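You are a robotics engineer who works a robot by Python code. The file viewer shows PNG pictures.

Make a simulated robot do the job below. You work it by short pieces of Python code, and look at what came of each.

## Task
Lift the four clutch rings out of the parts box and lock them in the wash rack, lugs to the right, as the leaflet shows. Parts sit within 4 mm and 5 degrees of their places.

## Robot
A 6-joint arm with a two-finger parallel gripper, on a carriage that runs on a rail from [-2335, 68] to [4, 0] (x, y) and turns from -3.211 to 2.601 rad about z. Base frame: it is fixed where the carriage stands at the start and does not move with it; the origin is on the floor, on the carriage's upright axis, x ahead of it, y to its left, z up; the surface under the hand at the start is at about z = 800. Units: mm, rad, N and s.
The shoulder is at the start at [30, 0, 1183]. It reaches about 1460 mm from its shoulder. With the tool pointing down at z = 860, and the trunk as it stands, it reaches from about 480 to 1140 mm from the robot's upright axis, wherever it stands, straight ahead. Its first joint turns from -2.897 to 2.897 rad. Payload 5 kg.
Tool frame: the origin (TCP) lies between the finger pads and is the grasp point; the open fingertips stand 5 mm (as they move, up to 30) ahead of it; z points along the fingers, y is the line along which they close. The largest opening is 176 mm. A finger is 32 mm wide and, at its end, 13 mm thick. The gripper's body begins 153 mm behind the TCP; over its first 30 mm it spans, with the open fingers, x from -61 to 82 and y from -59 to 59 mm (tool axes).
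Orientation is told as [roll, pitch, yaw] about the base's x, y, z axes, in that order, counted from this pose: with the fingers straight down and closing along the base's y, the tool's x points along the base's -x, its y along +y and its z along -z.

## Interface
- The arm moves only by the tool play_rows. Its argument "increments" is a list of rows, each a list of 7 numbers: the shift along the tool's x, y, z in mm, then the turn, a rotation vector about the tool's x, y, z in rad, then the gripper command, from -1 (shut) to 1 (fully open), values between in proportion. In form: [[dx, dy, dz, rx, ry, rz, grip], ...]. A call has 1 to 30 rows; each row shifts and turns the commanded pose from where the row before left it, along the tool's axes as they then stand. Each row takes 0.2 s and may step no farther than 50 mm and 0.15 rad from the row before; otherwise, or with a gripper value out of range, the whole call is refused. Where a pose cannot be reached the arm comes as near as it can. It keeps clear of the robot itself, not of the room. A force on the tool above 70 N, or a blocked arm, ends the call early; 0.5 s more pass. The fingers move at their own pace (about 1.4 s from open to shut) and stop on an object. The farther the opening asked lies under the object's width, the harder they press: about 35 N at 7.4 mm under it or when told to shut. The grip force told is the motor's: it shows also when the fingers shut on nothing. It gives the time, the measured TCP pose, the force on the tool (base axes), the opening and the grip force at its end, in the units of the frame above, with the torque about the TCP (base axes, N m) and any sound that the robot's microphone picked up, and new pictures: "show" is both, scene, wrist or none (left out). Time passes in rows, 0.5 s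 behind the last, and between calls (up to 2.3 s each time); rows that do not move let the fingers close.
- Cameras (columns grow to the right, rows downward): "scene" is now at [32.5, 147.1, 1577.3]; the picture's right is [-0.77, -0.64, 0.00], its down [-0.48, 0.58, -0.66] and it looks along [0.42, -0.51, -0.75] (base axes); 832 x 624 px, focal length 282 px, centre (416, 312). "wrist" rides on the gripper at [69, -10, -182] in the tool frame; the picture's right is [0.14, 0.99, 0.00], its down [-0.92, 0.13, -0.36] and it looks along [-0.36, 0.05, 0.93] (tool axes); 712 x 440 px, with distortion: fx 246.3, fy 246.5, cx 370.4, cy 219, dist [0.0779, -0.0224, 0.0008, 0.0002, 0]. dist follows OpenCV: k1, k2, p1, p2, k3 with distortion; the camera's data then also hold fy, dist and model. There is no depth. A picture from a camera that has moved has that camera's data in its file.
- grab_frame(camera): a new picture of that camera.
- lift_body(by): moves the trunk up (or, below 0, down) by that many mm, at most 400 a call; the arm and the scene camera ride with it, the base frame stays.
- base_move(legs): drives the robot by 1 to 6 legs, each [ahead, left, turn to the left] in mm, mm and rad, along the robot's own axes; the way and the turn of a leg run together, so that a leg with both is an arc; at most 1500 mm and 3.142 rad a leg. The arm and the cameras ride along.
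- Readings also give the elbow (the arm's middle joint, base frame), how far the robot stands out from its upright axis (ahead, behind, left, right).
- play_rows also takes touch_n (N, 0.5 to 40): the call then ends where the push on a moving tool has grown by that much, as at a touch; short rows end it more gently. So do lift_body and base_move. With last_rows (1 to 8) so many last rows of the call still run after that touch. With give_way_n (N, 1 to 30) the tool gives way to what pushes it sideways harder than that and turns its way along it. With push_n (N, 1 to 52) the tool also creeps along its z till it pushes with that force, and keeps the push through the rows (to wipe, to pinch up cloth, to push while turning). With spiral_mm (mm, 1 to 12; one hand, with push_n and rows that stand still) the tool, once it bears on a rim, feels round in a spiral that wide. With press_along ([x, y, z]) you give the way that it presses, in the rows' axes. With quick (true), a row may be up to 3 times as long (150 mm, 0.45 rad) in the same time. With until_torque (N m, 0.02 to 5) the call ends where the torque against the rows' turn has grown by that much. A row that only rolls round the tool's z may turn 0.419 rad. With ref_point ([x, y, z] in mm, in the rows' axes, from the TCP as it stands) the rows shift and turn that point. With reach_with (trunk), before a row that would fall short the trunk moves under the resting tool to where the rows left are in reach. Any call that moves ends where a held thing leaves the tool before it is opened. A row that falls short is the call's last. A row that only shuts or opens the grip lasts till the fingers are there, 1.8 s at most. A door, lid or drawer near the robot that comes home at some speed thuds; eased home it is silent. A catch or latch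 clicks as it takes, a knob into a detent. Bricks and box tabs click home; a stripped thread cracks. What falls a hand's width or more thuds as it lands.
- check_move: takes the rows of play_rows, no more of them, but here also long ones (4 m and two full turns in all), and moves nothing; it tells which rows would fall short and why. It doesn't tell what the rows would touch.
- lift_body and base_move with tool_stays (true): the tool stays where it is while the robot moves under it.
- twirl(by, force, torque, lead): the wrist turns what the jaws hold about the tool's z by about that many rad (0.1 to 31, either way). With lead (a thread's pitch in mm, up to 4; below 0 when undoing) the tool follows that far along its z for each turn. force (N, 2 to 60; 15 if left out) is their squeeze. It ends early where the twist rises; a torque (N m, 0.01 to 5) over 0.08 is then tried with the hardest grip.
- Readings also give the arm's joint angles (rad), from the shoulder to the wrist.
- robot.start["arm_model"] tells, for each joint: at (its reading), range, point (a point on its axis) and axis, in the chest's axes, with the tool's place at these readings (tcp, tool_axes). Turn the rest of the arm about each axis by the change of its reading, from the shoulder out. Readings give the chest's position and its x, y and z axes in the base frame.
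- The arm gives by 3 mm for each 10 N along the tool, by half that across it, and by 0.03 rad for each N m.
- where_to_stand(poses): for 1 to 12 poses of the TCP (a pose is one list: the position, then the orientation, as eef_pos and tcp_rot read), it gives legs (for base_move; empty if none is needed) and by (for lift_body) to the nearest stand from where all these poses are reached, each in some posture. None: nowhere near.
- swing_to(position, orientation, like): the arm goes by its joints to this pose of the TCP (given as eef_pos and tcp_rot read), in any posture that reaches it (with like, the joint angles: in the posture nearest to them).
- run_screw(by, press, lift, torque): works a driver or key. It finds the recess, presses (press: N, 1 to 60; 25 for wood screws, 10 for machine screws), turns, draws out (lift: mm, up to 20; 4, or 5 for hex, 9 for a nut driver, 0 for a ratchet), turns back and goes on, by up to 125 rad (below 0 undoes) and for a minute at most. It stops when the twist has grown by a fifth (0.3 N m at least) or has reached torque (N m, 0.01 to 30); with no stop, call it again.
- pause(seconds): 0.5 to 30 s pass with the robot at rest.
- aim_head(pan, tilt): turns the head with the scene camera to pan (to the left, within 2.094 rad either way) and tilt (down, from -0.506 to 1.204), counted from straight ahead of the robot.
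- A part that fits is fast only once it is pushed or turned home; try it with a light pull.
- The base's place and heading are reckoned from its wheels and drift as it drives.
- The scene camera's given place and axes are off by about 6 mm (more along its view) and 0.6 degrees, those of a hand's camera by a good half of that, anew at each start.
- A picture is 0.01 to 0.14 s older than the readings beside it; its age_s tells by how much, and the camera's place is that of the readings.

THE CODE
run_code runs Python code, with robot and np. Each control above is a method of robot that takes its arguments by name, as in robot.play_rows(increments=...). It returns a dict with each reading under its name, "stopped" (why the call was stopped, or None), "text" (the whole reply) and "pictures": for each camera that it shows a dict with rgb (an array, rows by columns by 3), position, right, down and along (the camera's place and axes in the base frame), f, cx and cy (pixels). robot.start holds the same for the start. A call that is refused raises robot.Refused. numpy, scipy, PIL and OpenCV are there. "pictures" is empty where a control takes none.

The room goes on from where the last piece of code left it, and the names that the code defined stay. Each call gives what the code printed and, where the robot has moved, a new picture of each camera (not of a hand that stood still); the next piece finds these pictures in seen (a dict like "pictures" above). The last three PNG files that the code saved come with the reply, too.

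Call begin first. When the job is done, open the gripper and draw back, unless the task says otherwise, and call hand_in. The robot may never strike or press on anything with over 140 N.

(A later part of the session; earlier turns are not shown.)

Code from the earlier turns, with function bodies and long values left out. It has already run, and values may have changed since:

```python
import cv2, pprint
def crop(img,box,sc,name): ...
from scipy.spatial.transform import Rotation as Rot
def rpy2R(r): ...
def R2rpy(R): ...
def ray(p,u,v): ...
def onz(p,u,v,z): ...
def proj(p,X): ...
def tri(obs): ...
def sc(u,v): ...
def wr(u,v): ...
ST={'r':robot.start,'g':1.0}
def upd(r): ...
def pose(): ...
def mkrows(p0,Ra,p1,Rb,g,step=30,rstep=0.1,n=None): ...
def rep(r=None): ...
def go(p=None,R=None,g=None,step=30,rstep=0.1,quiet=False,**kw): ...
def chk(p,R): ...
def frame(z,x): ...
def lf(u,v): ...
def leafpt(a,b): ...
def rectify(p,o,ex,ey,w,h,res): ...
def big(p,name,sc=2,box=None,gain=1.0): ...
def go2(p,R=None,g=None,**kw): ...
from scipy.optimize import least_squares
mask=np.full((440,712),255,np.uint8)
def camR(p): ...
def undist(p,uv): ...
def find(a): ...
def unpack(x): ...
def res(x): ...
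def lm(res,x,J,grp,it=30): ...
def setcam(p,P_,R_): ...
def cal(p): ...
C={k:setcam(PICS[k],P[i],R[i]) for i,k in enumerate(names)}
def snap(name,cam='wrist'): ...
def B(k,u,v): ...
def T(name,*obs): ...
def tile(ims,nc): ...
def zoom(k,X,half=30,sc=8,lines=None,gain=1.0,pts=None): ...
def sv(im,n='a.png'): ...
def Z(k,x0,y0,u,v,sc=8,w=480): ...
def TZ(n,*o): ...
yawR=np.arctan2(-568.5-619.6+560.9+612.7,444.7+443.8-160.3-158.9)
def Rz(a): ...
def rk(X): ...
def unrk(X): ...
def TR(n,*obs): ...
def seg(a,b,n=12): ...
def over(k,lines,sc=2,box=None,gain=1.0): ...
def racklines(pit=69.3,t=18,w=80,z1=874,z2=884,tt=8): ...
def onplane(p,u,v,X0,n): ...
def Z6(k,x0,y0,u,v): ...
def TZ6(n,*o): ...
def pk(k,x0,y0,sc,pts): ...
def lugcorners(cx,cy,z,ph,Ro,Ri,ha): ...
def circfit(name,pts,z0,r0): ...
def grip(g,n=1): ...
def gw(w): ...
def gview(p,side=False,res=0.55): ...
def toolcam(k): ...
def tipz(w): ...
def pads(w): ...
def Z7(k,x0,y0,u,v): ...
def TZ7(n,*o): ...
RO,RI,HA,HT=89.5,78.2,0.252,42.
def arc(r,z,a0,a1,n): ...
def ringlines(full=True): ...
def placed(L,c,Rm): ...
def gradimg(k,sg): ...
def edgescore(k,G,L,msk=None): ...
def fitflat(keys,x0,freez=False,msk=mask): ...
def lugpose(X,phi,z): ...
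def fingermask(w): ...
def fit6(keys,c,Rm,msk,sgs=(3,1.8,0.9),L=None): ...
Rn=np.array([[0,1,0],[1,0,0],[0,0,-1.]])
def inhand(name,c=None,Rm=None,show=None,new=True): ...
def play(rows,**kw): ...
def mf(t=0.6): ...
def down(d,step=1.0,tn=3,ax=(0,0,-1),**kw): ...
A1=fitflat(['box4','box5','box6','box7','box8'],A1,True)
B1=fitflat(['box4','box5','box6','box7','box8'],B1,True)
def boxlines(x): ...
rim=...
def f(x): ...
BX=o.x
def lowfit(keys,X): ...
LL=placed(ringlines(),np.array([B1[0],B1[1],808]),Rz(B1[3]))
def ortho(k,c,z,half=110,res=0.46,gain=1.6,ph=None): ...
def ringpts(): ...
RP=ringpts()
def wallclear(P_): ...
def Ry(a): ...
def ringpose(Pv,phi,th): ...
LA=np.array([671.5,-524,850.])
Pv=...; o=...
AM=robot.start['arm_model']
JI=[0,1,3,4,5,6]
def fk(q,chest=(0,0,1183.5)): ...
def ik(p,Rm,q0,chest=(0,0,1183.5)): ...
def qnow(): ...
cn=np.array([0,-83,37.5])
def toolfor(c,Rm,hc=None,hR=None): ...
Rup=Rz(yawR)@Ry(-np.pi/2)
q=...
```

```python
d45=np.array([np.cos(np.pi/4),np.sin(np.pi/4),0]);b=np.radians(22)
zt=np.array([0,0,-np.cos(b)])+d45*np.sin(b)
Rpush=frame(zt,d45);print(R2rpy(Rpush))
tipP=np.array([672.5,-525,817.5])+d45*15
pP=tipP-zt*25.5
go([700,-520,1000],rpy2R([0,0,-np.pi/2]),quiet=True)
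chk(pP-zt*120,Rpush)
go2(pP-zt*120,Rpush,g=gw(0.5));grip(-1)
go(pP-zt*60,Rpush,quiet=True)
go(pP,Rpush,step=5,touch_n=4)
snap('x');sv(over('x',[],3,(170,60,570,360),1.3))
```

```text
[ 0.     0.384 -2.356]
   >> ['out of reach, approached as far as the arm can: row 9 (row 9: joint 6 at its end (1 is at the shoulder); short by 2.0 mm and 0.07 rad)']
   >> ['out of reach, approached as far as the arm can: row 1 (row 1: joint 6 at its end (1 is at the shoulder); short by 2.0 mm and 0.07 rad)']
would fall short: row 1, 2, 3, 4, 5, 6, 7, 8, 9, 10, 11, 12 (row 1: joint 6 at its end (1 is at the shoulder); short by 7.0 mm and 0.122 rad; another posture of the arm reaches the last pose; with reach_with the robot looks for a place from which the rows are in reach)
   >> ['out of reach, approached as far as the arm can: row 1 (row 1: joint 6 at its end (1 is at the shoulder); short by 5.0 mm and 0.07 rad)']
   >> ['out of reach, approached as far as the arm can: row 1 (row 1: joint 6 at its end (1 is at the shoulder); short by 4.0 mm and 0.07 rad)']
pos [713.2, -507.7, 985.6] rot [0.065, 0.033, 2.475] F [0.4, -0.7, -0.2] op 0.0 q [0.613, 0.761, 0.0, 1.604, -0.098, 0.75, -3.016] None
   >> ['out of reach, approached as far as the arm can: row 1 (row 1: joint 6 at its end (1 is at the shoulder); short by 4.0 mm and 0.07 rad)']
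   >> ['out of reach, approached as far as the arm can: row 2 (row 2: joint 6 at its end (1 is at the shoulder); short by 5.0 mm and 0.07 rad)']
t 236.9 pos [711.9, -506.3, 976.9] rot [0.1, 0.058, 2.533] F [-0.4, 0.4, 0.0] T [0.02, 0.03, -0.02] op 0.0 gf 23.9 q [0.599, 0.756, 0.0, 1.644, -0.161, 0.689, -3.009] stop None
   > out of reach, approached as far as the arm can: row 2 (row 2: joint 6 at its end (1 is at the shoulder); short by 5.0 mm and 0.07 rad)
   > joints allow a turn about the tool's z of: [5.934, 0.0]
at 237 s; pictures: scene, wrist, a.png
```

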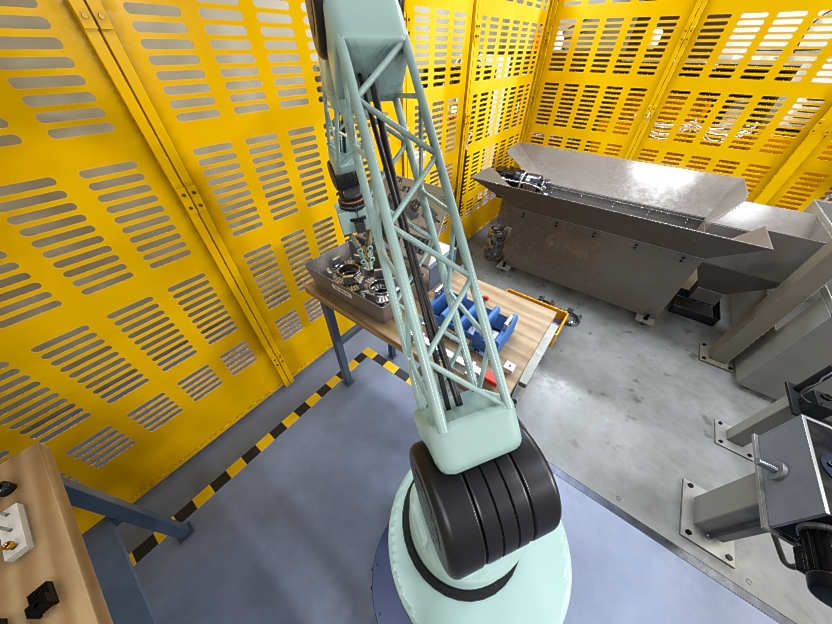

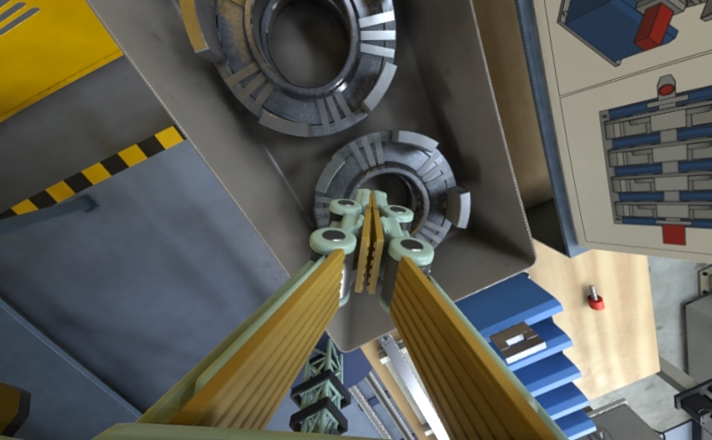

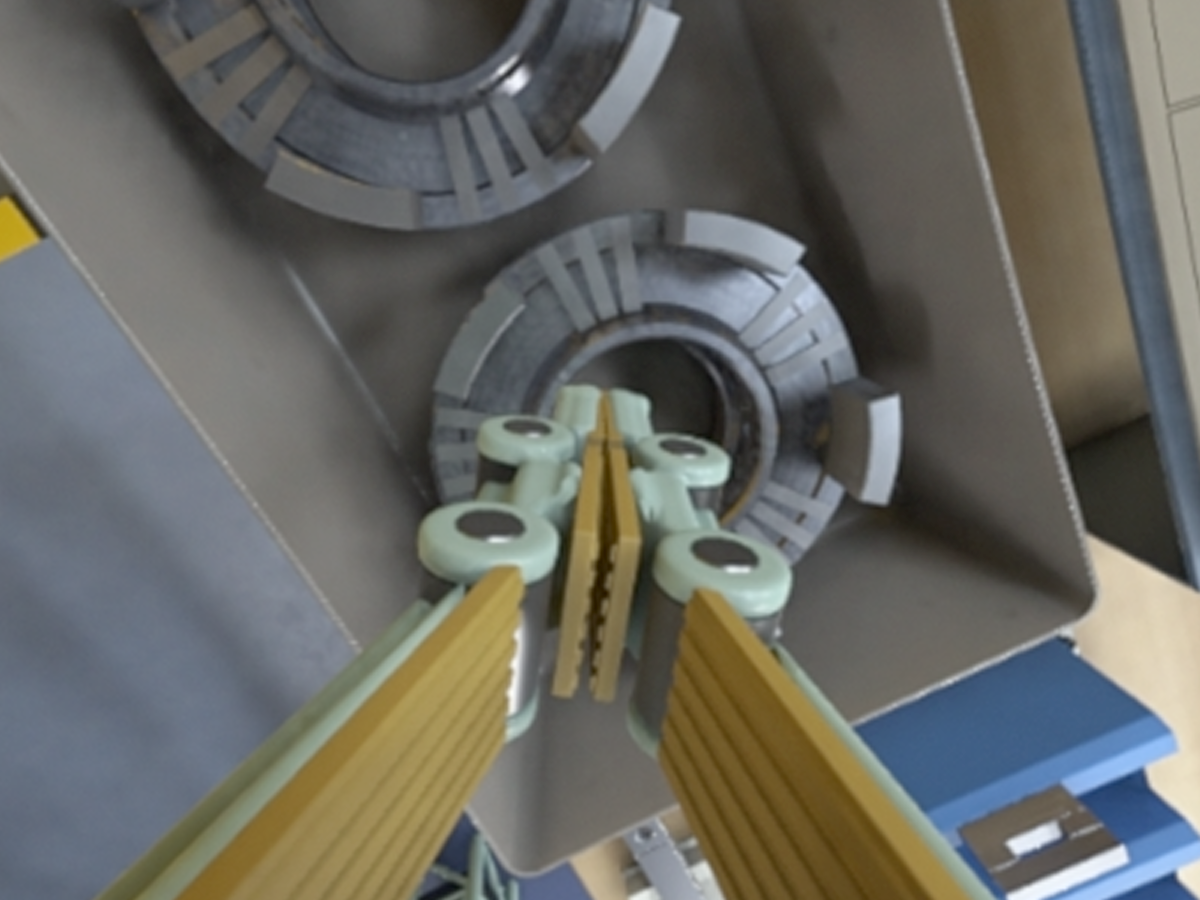

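```python
def play(rows,**kw):
    r=None
    for i in range(0,len(rows),30):
        r=upd(robot.play_rows(increments=rows[i:i+30],**kw))
        ST['g']=rows[min(i+29,len(rows)-1)][6]
        ex=[l for l in r['text'].split('\n') if not any(l.startswith(k) for k in ['t:','eef_pos','tcp_rot','wrist_force','ft_torque','opening','gripper_force','joint angles','elbow','trunk travel','robot x','stands out','chest','head pan','joints allow','mean force','stopped in row'])]
        if ex: print('   >>',ex)
        if 'out of reach' in r['text']: raise RuntimeError('out of reach')
        if r['stopped']:
            if 'changed by as much' not in r['stopped']:
                rep();raise RuntimeError(r['stopped'])
            break
    return r
go([700,-520,1000],rpy2R([0,0,0.8]),quiet=True)
go([680,-530,1000],rpy2R([0,0,-1.3]),quiet=True)
go2(pP-zt*130,Rpush)
go(pP-zt*70,Rpush,quiet=True)
go(pP,Rpush,step=5,touch_n=4)
snap('x');sv(over('x',[],3,(170,60,570,360),1.3))
```

```text
pos [642.9, -556.0, 960.8] rot [-0.002, 0.387, -2.346] F [0.0, 0.1, -0.3] op 0.0 q [0.888, 0.801, 0.0, 1.649, 0.541, 0.813, 1.058] None
t 253.1 pos [676.8, -521.1, 841.8] rot [0.005, 0.383, -2.356] F [-0.3, 0.1, 0.8] T [0.04, -0.01, 0.02] op 0.0 gf 23.8 q [0.829, 0.932, 0.0, 1.681, 0.661, 0.651, 0.972] stop None
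   > joints allow a turn about the tool's z of: [1.92, -4.014]
at 253 s; pictures: scene, wrist, a.png
```

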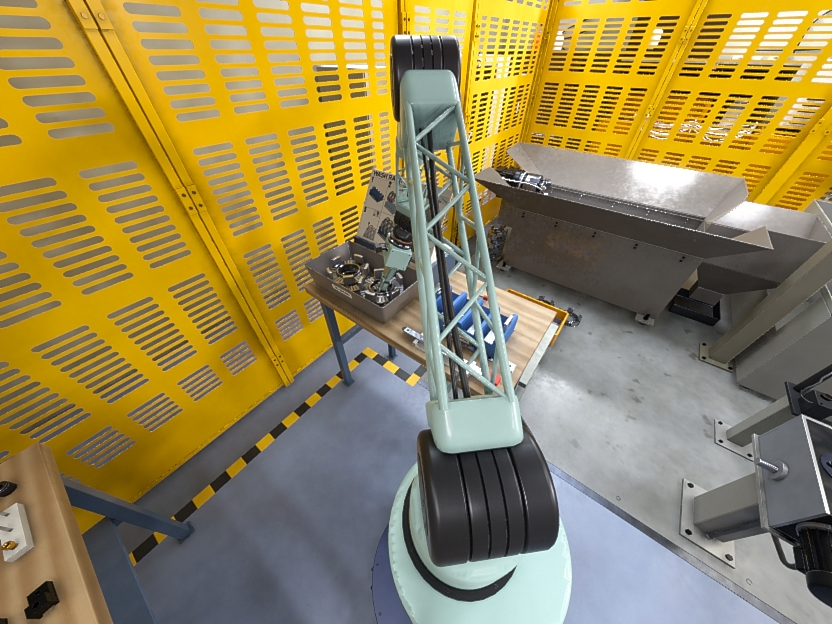

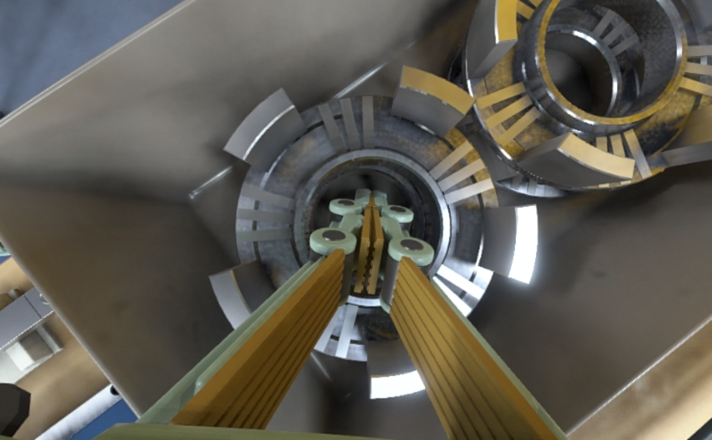

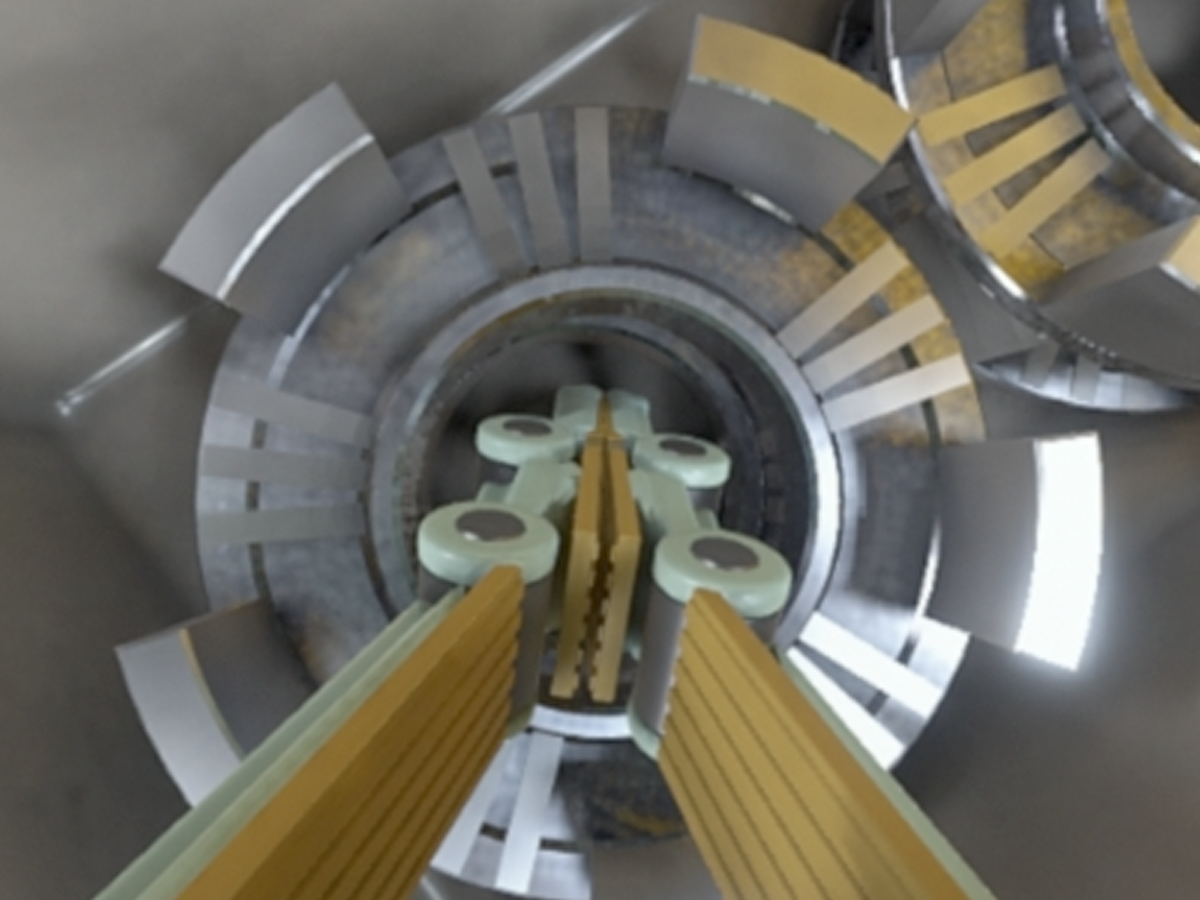

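```python
down(20,1,3,ax=d45);p_c=pose()[0]
for i in range(3):
    down(5,1,30,ax=d45);print('moved',(pose()[0]-p_c)@d45)
snap('x');sv(over('x',[],3,(170,60,570,360),1.3))
```

```text
pos [686.2, -509.8, 840.1] rot [0.005, 0.381, -2.358] F [-1.9, -2.1, 0.2] T [-0.04, 0.02, -0.04] op 0.0 gf 24.0 stopped in row 18: the force o
pos [687.0, -509.3, 841.3] rot [0.005, 0.377, -2.359] F [-8.3, -7.3, -0.2] T [-0.1, 0.11, -0.07] op 0.0 gf 24.3 
moved 0.9192388155424797
pos [689.0, -505.5, 840.9] rot [0.005, 0.377, -2.358] F [-10.2, -9.5, 1.3] T [-0.11, 0.15, -0.06] op 0.0 gf 22.8 
moved 5.020458146424463
pos [693.9, -502.0, 840.8] rot [-0.001, 0.374, -2.361] F [-4.9, -5.3, 4.2] T [-0.04, 0.0, -0.06] op 0.0 gf 23.4 
moved 10.960155108391445
at 261 s; pictures: scene, wrist, a.png
```

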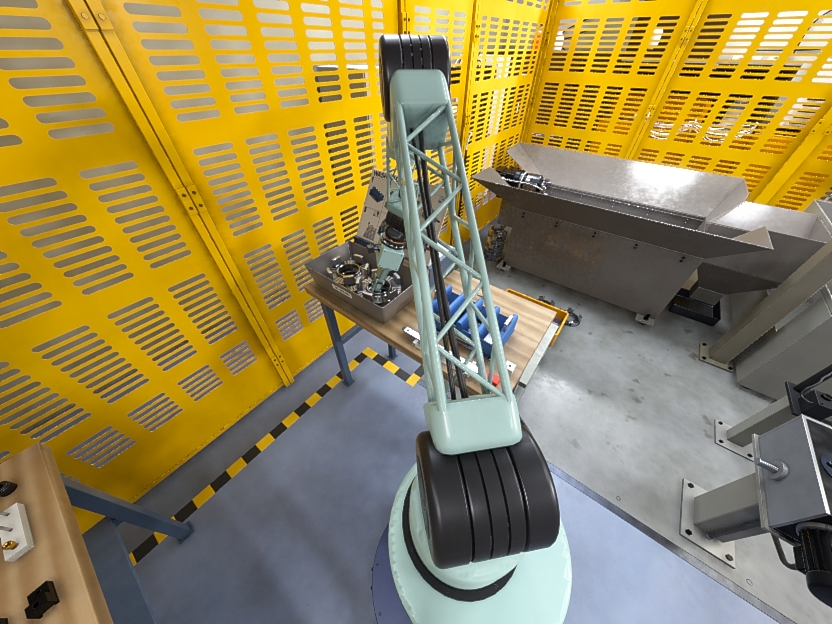

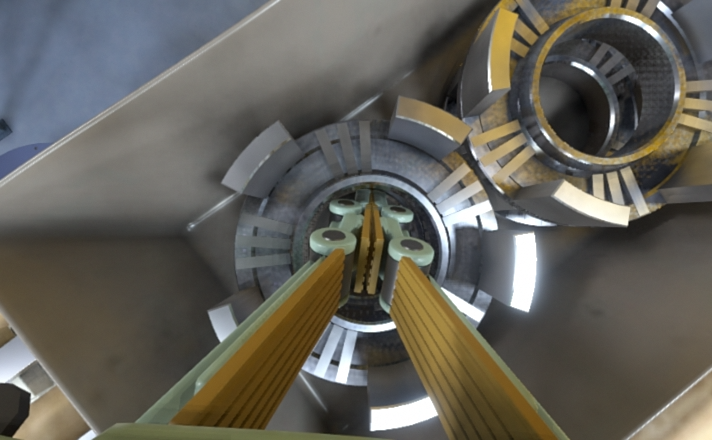

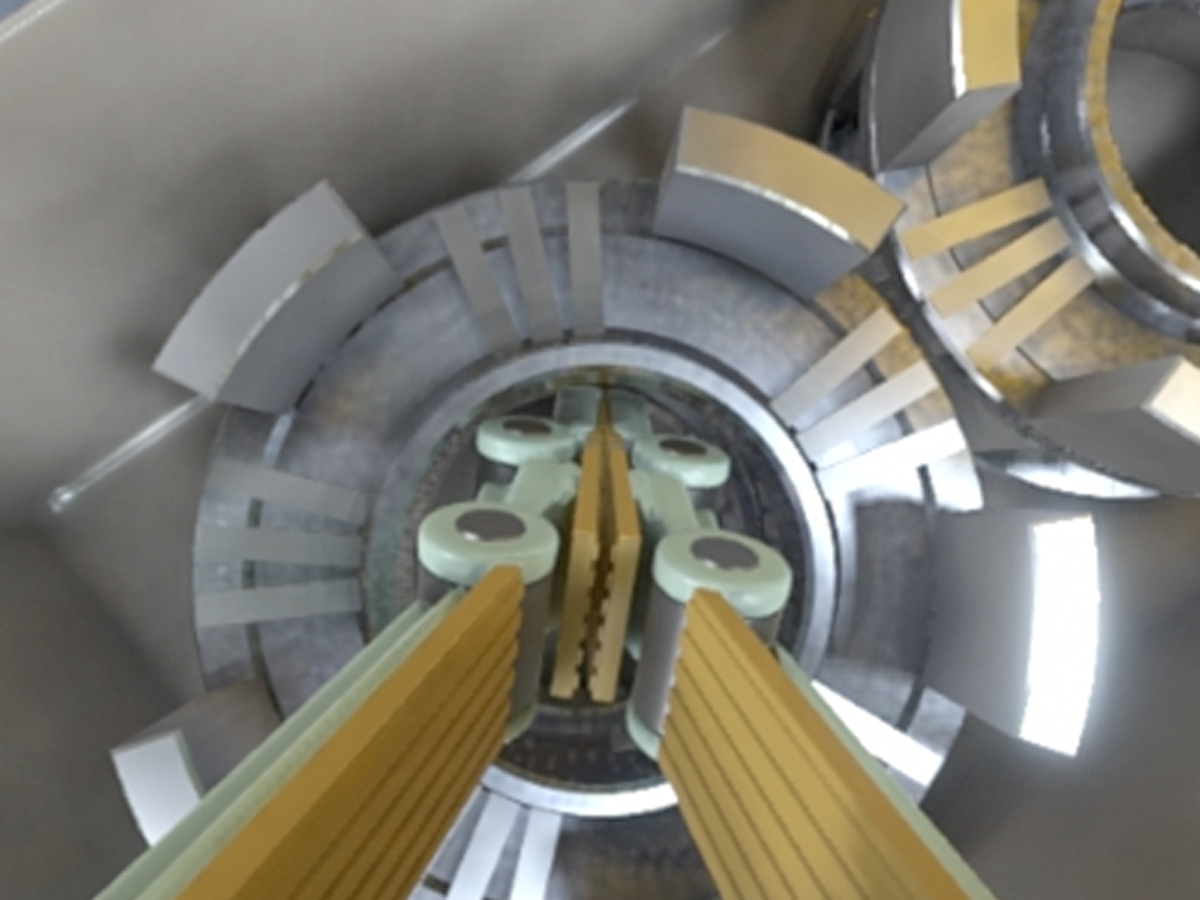

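```python
p0=pose()[0]
go(p0-d45*12,step=4,quiet=True)
go(pose()[0]-zt*140,step=15,quiet=True)
go2([650,-560,985],rpy2R([0,0,-np.pi/2]),g=1);grip(1);snap('b1')
go2([740,-560,985],rpy2R([0,0,-np.pi/2]));snap('b2')
go2([690,-520,985],rpy2R([0,0,-np.pi]));snap('b3')
go2([690,-520,985],rpy2R([0,0,-np.pi/2]));snap('b4')
go2([690,-500,985],rpy2R([0,0,0]));snap('b5')
ks=['b1','b2','b3','b4','b5']
A1=fitflat(ks,A1+[8,8,0,0],True)
sv(tile([ortho(k,A1,827,half=60,res=0.25) for k in ks],3))
```

```text
pos [650.9, -562.0, 984.5] rot [-0.003, -0.006, -1.575] F [-0.2, 0.3, 0.3] op 175.7 q [0.733, 0.754, 0.0, 1.623, -0.007, 0.763, 0.846] None
pos [740.0, -559.2, 983.5] rot [0.004, 0.003, -1.568] F [0.1, 0.6, 0.0] op 175.7 q [0.668, 0.84, 0.0, 1.424, 0.009, 0.876, 0.894] None
pos [688.6, -519.5, 985.7] rot [0.001, -0.001, -3.139] F [0.4, 0.4, 0.2] op 175.7 q [0.667, 0.757, 0.0, 1.613, -0.003, 0.771, 2.475] None
pos [691.4, -518.9, 984.4] rot [-0.002, 0.0, -1.572] F [0.1, -0.3, 0.5] op 175.7 q [0.667, 0.759, 0.0, 1.607, 0.0, 0.775, 0.906] None
pos [690.9, -499.8, 986.2] rot [0.0, 0.002, 0.002] F [0.1, -0.1, -0.2] op 175.7 q [0.648, 0.745, 0.0, 1.639, 0.0, 0.759, -0.649] None
[ 682.079 -520.275  850.55 ] 100.94909056571305 -577.4703979277715
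at 282 s; pictures: scene, wrist, a.png
```

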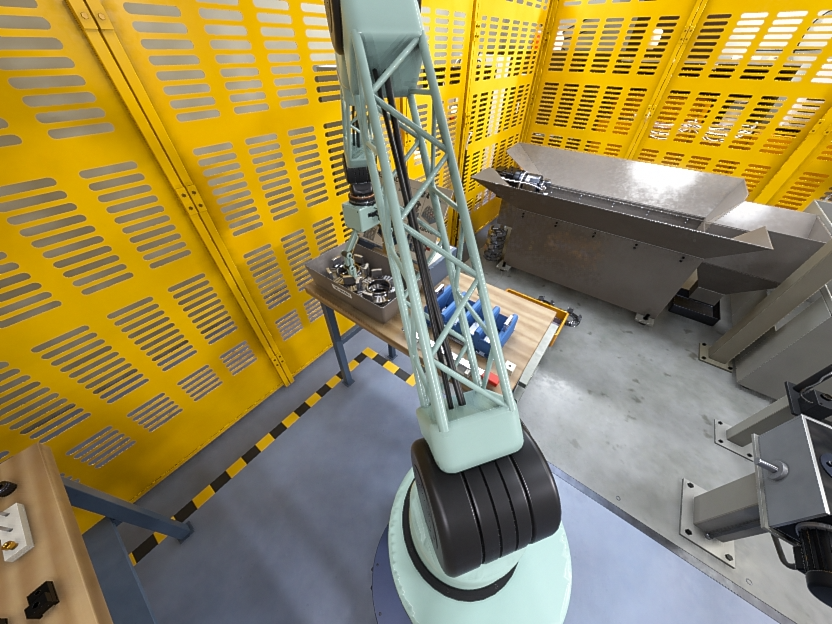

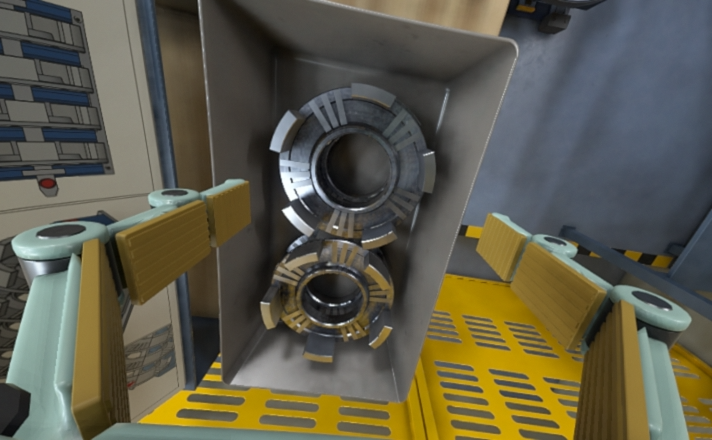

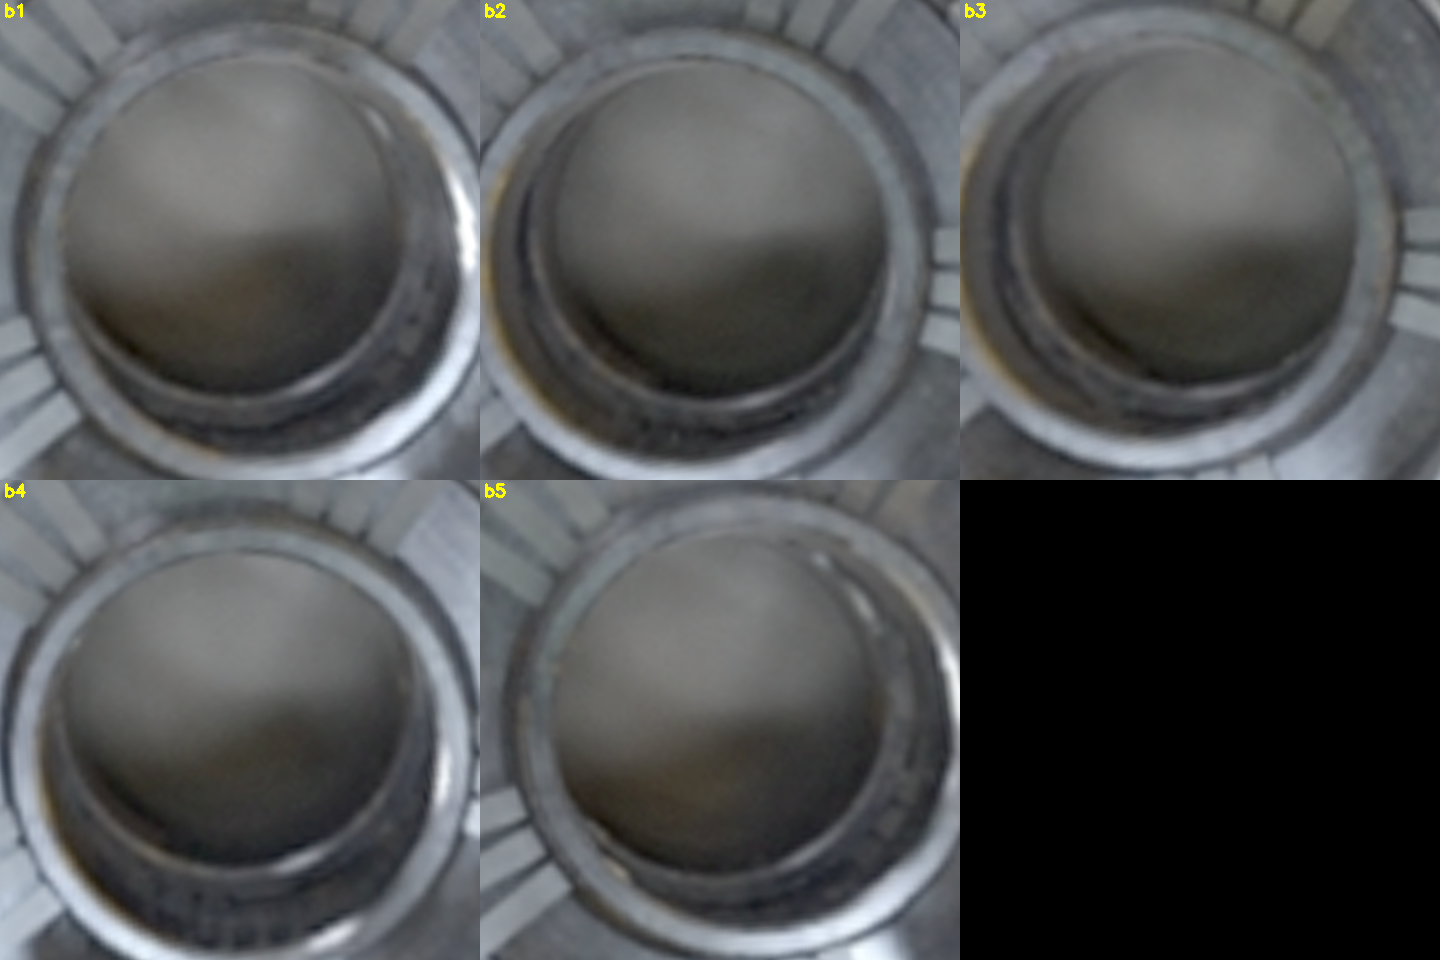

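```python
LA=np.array([680.8,-514.3,850.3])
def uv_(deg): return np.array([np.cos(np.radians(deg)),np.sin(np.radians(deg)),0])
PvA=LA+85*uv_(216)
print([round(wallclear(RP@ringpose(PvA,np.radians(38),np.radians(th))[1].T+ringpose(PvA,np.radians(38),np.radians(th))[0])) for th in range(0,91,10)])
def follow(ps,g=None,**kw):
    # ps[0] is the nominal present pose; the gap to the measured pose is blended out along the way
    g=ST['g'] if g is None else g
    p0,Ra=pose();ep=p0-ps[0][0];er=Rot.from_matrix(Ra@ps[0][1].T).as_rotvec()
    n=len(ps)-1;rows=[];pc,Rc=p0,Ra
    for i in range(1,n+1):
        w=1-i/n;p1=ps[i][0]+ep*w;R1=Rot.from_rotvec(er*w).as_matrix()@ps[i][1]
        rows.append([*map(float,Rc.T@(p1-pc)),*map(float,Rot.from_matrix(Rc.T@R1).as_rotvec()),float(g)]);pc,Rc=p1,R1
    return play(rows,**kw)
def Rx(a): return Rot.from_rotvec([a,0,0]).as_matrix()
def handpose(h,tilt):
    # in-hand pose with the same lug position but a chosen tilt about the tool's x
    lm_=h[0]+h[1]@[83,0,26];rv=Rot.from_matrix(h[1]@Rn.T).as_rotvec();rv[0]=np.radians(tilt)
    Rm=Rot.from_rotvec(rv).as_matrix()@Rn;return lm_-Rm@[83,0,26],Rm
def state(name,h,show=None,low=None):
    r=upd(robot.pause(seconds=0.6));Fm=np.array(r['mean force'])
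    h=inhand(name,*h,show=show);t,Rr=pose();c=t+Rr@h[0];Rm=Rr@h[1];far=c-Rm[:,0]*RO
    th=np.degrees(np.arcsin(Rm[2,0]));ph=np.degrees(np.arctan2(-Rm[0,1],Rm[1,1]))
    s_='' if low is None else 'far r %.1f ang %.0f'%(np.linalg.norm((far-low)[:2]),np.degrees(np.arctan2(*(far-low)[1::-1]))%360)
    print('   th %.1f phi %.1f side %.1f far'%(th,ph,np.degrees(np.arcsin(Rm[2,1]))),far.round(1),s_,'wall %.0f'%wallclear(RP@Rm.T+c),'F',Fm,'Ft',(Rr.T@Fm).round(1),'Tt',(Rr.T@r['ft_torque']).round(2),'op',r['opening'])
    return h
def pinch(X,phi,w=23):
    pg,ag=lugpose(X,phi,X[2]+37.3);Rg=rpy2R([0,0,ag-np.pi/2])
    go([pg[0],pg[1],985],Rg,g=gw(w),quiet=True);grip(gw(w))
    go2([pg[0],pg[1],max(pg[2]+42,0)],Rg)
    go(pg+[0,0,4],Rg,step=4,touch_n=4,quiet=True)
    if ST['r']['stopped']: raise RuntimeError('touched early')
    go(pg+[0,0,3],Rg,touch_n=4,quiet=True)
    down(8,1,3);down(0.6,1,None,ax=(0,0,1))
    grip(gw(14),2);grip(-1,3)
    return ag
ag=pinch(A1,29,22)
h=state('p0',(cn,Rn),low=LA)
```

```text
[8, 15, 25, 24, 17, 11, 4, -3, -11, -17]
pos [755.1, -481.2, 928.7] rot [0.005, -0.006, -1.062] F [0.0, -0.3, 0.1] op 22.3 q [0.588, 0.848, 0.0, 1.552, 0.003, 0.735, 0.473] None
pos [756.1, -481.3, 885.2] rot [-0.005, 0.004, -1.063] F [-0.1, 0.4, 0.5] T [-0.01, 0.02, 0.01] op 22.3 gf 0.0 stopped in row 8: the force on
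pos [756.1, -481.3, 885.2] rot [-0.005, 0.005, -1.062] F [0.1, 0.8, 0.8] T [0.0, 0.03, 0.01] op 22.3 gf 0.0 
p0 c [  1.  -82.8  37.1] rot deg [-0.1 -0.5 -0. ] lug mid [ 1.2  0.2 11. ] -87
   th -0.3 phi 28.8 side -0.4 far [ 605.  -562.5  850.9] far r 89.8 ang 212 wall 18 F [-3.05 -2.07  0.68] Ft [-0.3 -3.7 -0.7] Tt [ 0.15 -0.13  0.01] op 14.1
at 295 s; pictures: scene, wrist
```

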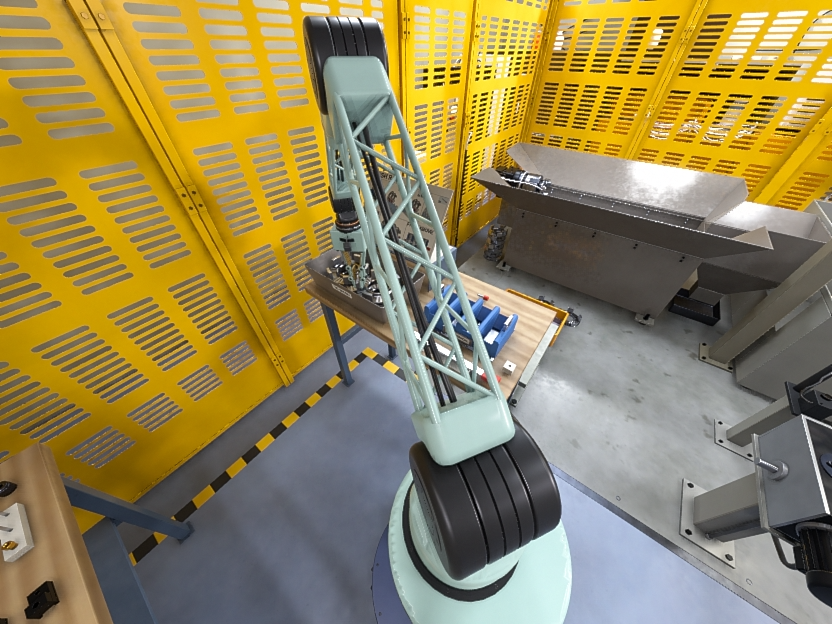

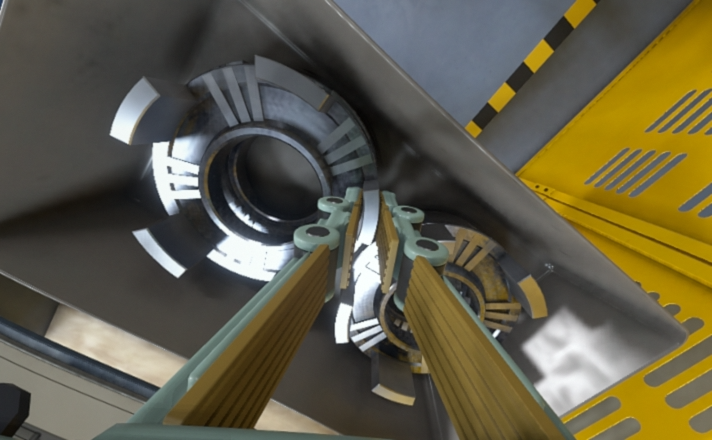

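```python
def ringnow(h):
    t,Rr=pose();c=t+Rr@h[0];Rm=Rr@h[1]
    return c-Rm[:,0]*RO,np.degrees(np.arctan2(-Rm[0,1],Rm[1,1])),np.degrees(np.arcsin(np.clip(Rm[2,0],-1,1))) if Rm[2,2]>0.3 else np.degrees(np.arctan2(Rm[2,0],Rm[2,2]))
def tip(h,far1,ph1,th1,tilt,dz=0,dth=2.0,**kw):
    far0,ph0,th0=ringnow(h)
    far1=far0 if far1 is None else np.array(far1,float);ph1=ph0 if ph1 is None else ph1
    t0=np.degrees(Rot.from_matrix(h[1]@Rn.T).as_rotvec()[0])
    n=int(max(3,np.ceil(abs(th1-th0)/dth),np.ceil(np.linalg.norm(far1-far0)/5),np.ceil(abs(ph1-ph0)/2)))
    ps=[]
    for w in np.linspace(0,1,n+1):
        hh=handpose(h,t0+(tilt-t0)*w)
        p,Rt=toolfor(*ringpose(far0+(far1-far0)*w,np.radians(ph0+(ph1-ph0)*w),np.radians(th0+(th1-th0)*w)),*hh)
        ps.append((p+[0,0,dz*w],Rt))
    return follow(ps,**kw)
tip(h,None,None,6,-1.5,dz=3)
h=state('p1',h,low=LA)
tip(h,PvA,38,12,-1.5)
h=state('p2',h,low=LA,show='a.png')
```

```text
p1 c [  1.2 -81.8  40.2] rot deg [-1.9 -0.  -0.3] lug mid [ 1.7  0.3 11.4] -86
   th 6.8 phi 29.1 side -0.1 far [ 604.8 -563.8  850.1] far r 90.7 ang 213 wall 23 F [ -2.03  -2.01 -11.51] Ft [-0.8 -3.7 11.2] Tt [-0.   -0.06  0.01] op 14.1
p2 c [  1.6 -82.2  40.2] rot deg [-1.1  0.1 -0.1] lug mid [ 1.8  0.2 12.6] -91
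   th 11.8 phi 37.6 side 0.7 far [ 611.4 -562.1  850.5] far r 84.3 ang 215 wall 15 F [ -2.58  -0.47 -11.09] Ft [ 1.1 -4.4 10.5] Tt [-0.01  0.04  0.23] op 14.1
at 299 s; pictures: scene, wrist, a.png
```

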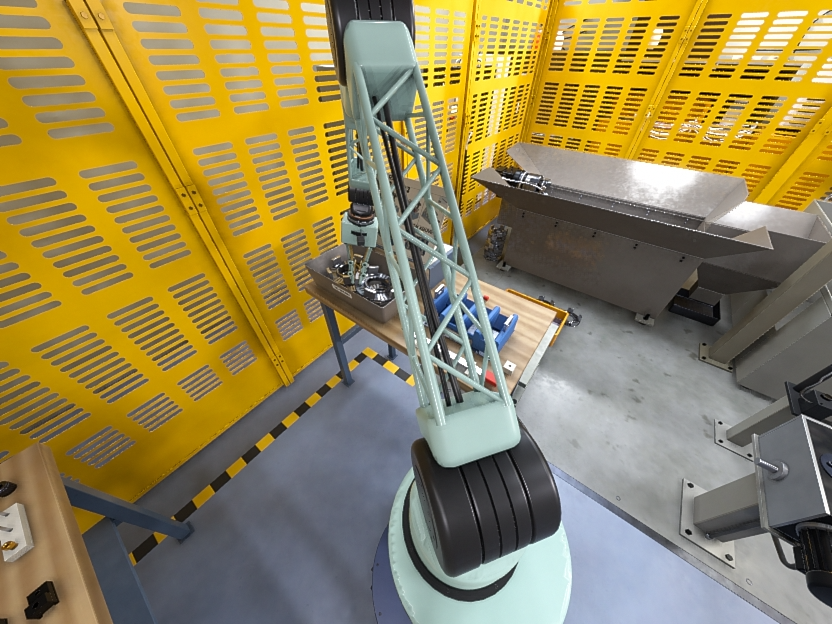

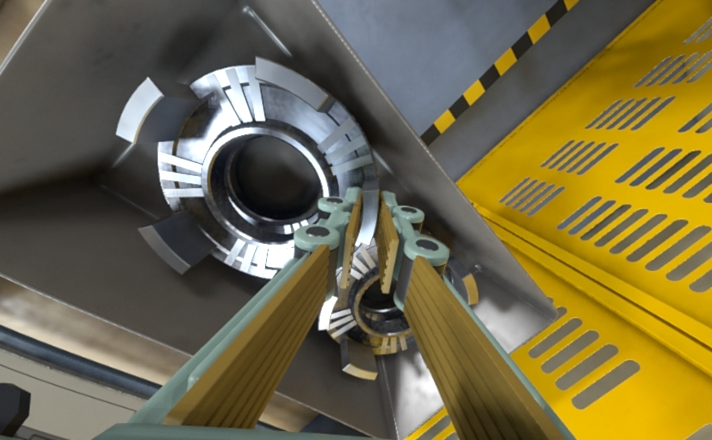

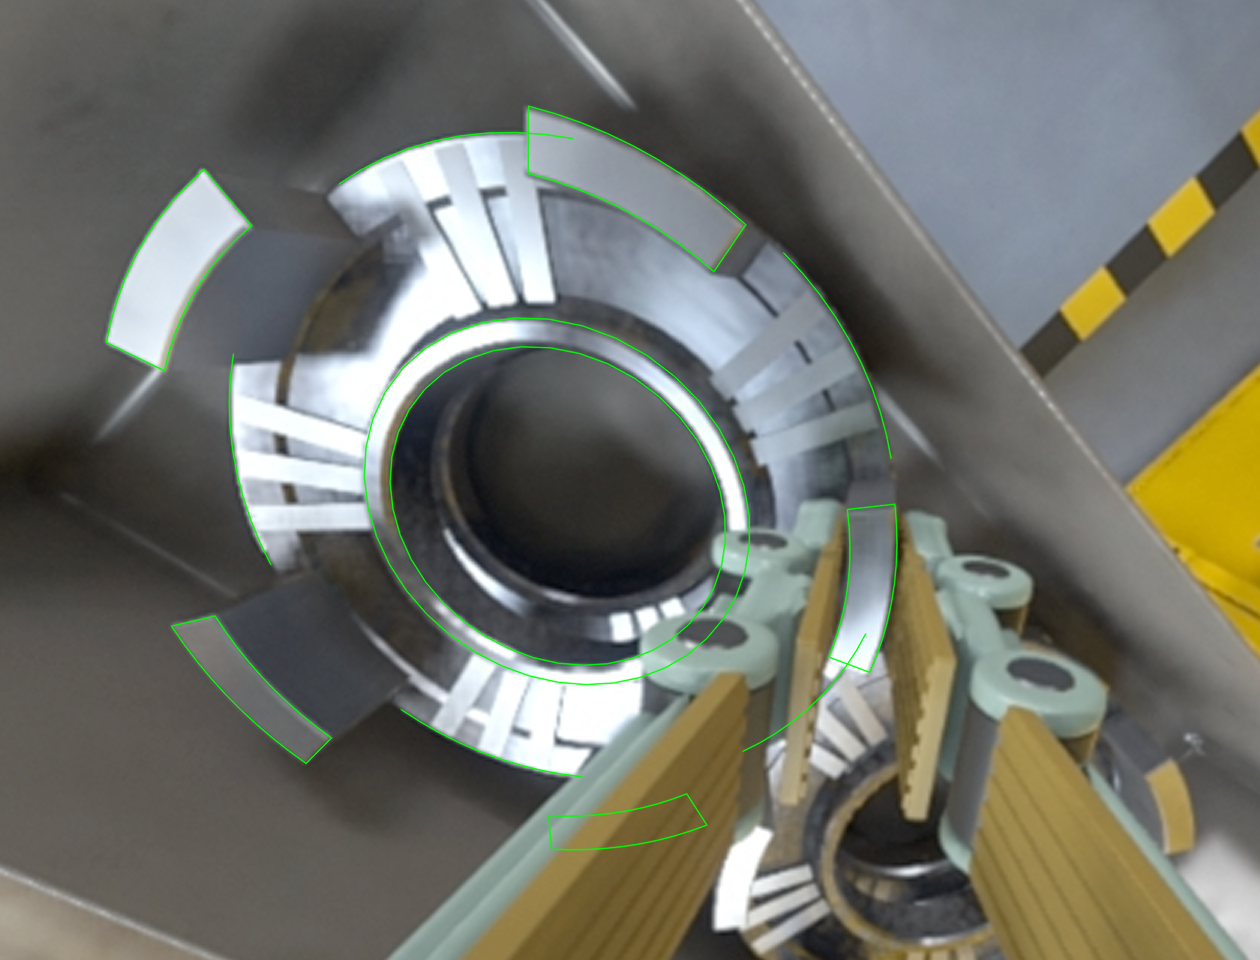

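```python
PvA=LA+86*uv_(215.5)
tip(h,PvA,38,22,-1.5)
h=state('p3',h,low=LA)
tip(h,PvA,38,32,-1.5)
h=state('p4',h,low=LA,show='a.png')
```

```text
p3 c [  1.6 -81.4  40.3] rot deg [-2.4 -0.7  0. ] lug mid [ 1.9  0.4 10.9] -86
   th 22.8 phi 37.5 side -0.7 far [ 611.4 -562.7  850.6] far r 84.6 ang 215 wall 26 F [ 1.57  2.01 -9.44] Ft [ 0.6 -1.   9.7] Tt [-0.08 -0.    0.07] op 14.1
p4 c [  1.5 -81.9  39.8] rot deg [-1.6 -0.9  0. ] lug mid [ 1.9  0.3 11.4] -82
   th 32.0 phi 38.0 side 0.0 far [ 611.8 -564.8  850.8] far r 85.5 ang 216 wall 23 F [ 0.98  1.98 -9.01] Ft [ 0.8 -2.8  8.8] Tt [0.02 0.07 0.2 ] op 14.1
at 303 s; pictures: scene, wrist, a.png
```

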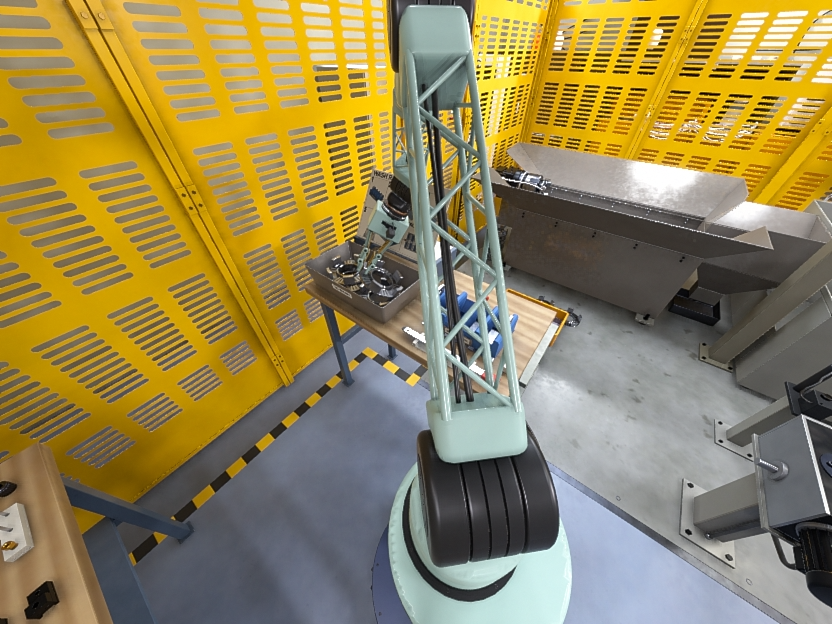

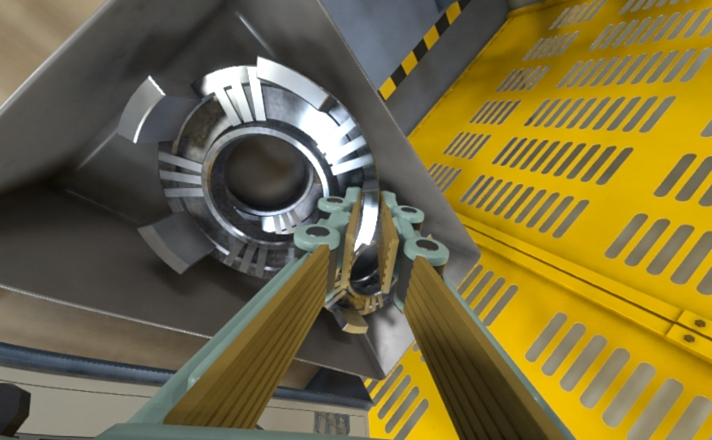

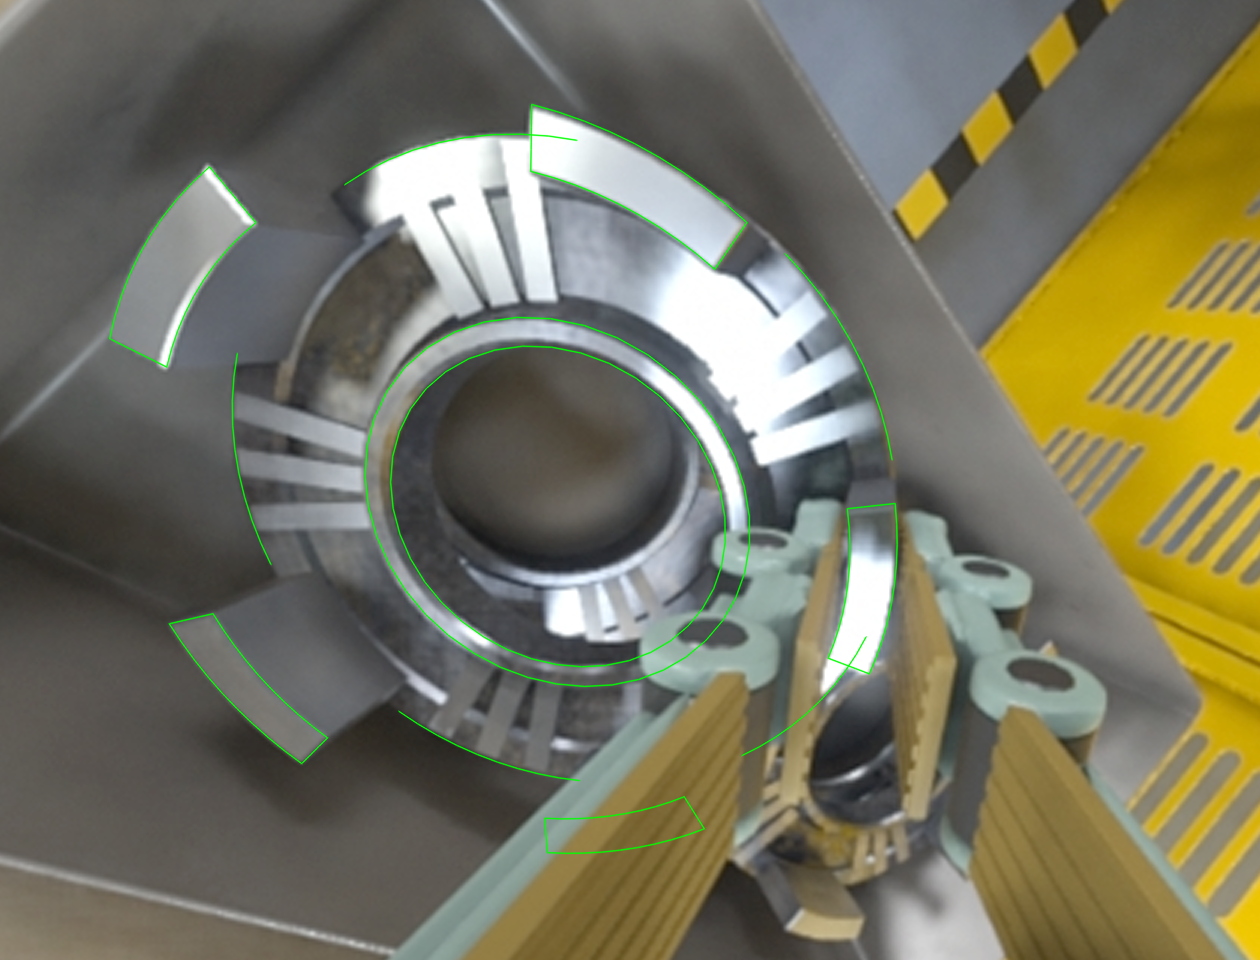

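```python
tip(h,PvA,38,42,-1.8,dz=1)
h=state('p5',h,low=LA)
tip(h,PvA,38,50,-2.0,dz=1)
h=state('p6',h,low=LA)
tip(h,PvA,38,58,-2.0,dz=1)
h=state('p7',h,low=LA,show='a.png')
```

```text
p5 c [  1.  -82.   40.6] rot deg [-1.5 -0.9 -0.1] lug mid [ 1.5  0.2 12.4] -76
   th 41.7 phi 38.6 side -0.1 far [ 610.9 -564.9  850.1] far r 86.3 ang 216 wall 15 F [ 2.13  1.87 -7.05] Ft [ 0.  -2.4  7.2] Tt [0.04 0.02 0.1 ] op 13.5
p6 c [  0.8 -81.4  40.8] rot deg [-2.6 -0.9 -0.3] lug mid [ 1.8  0.4 11.1] -71
   th 50.6 phi 38.0 side -0.4 far [ 611.2 -565.4  849.7] far r 86.4 ang 216 wall 9 F [  0.16  -0.76 -11.94] Ft [-0.8 -9.1  7.7] Tt [ 0.08 -0.1  -0.14] op 14.2
p7 c [  0.7 -82.3  43.1] rot deg [-2.2 -0.7 -0.1] lug mid [ 1.2 -0.4 13.9] -66
   th 58.3 phi 38.0 side 0.6 far [ 612.7 -561.1  849.4] far r 82.6 ang 214 wall 6 F [ -0.02  -0.28 -17.  ] Ft [ -0.5 -14.2   9.3] Tt [-0.19 -0.11 -0.1 ] op 14.2
at 309 s; pictures: scene, wrist, a.png
```

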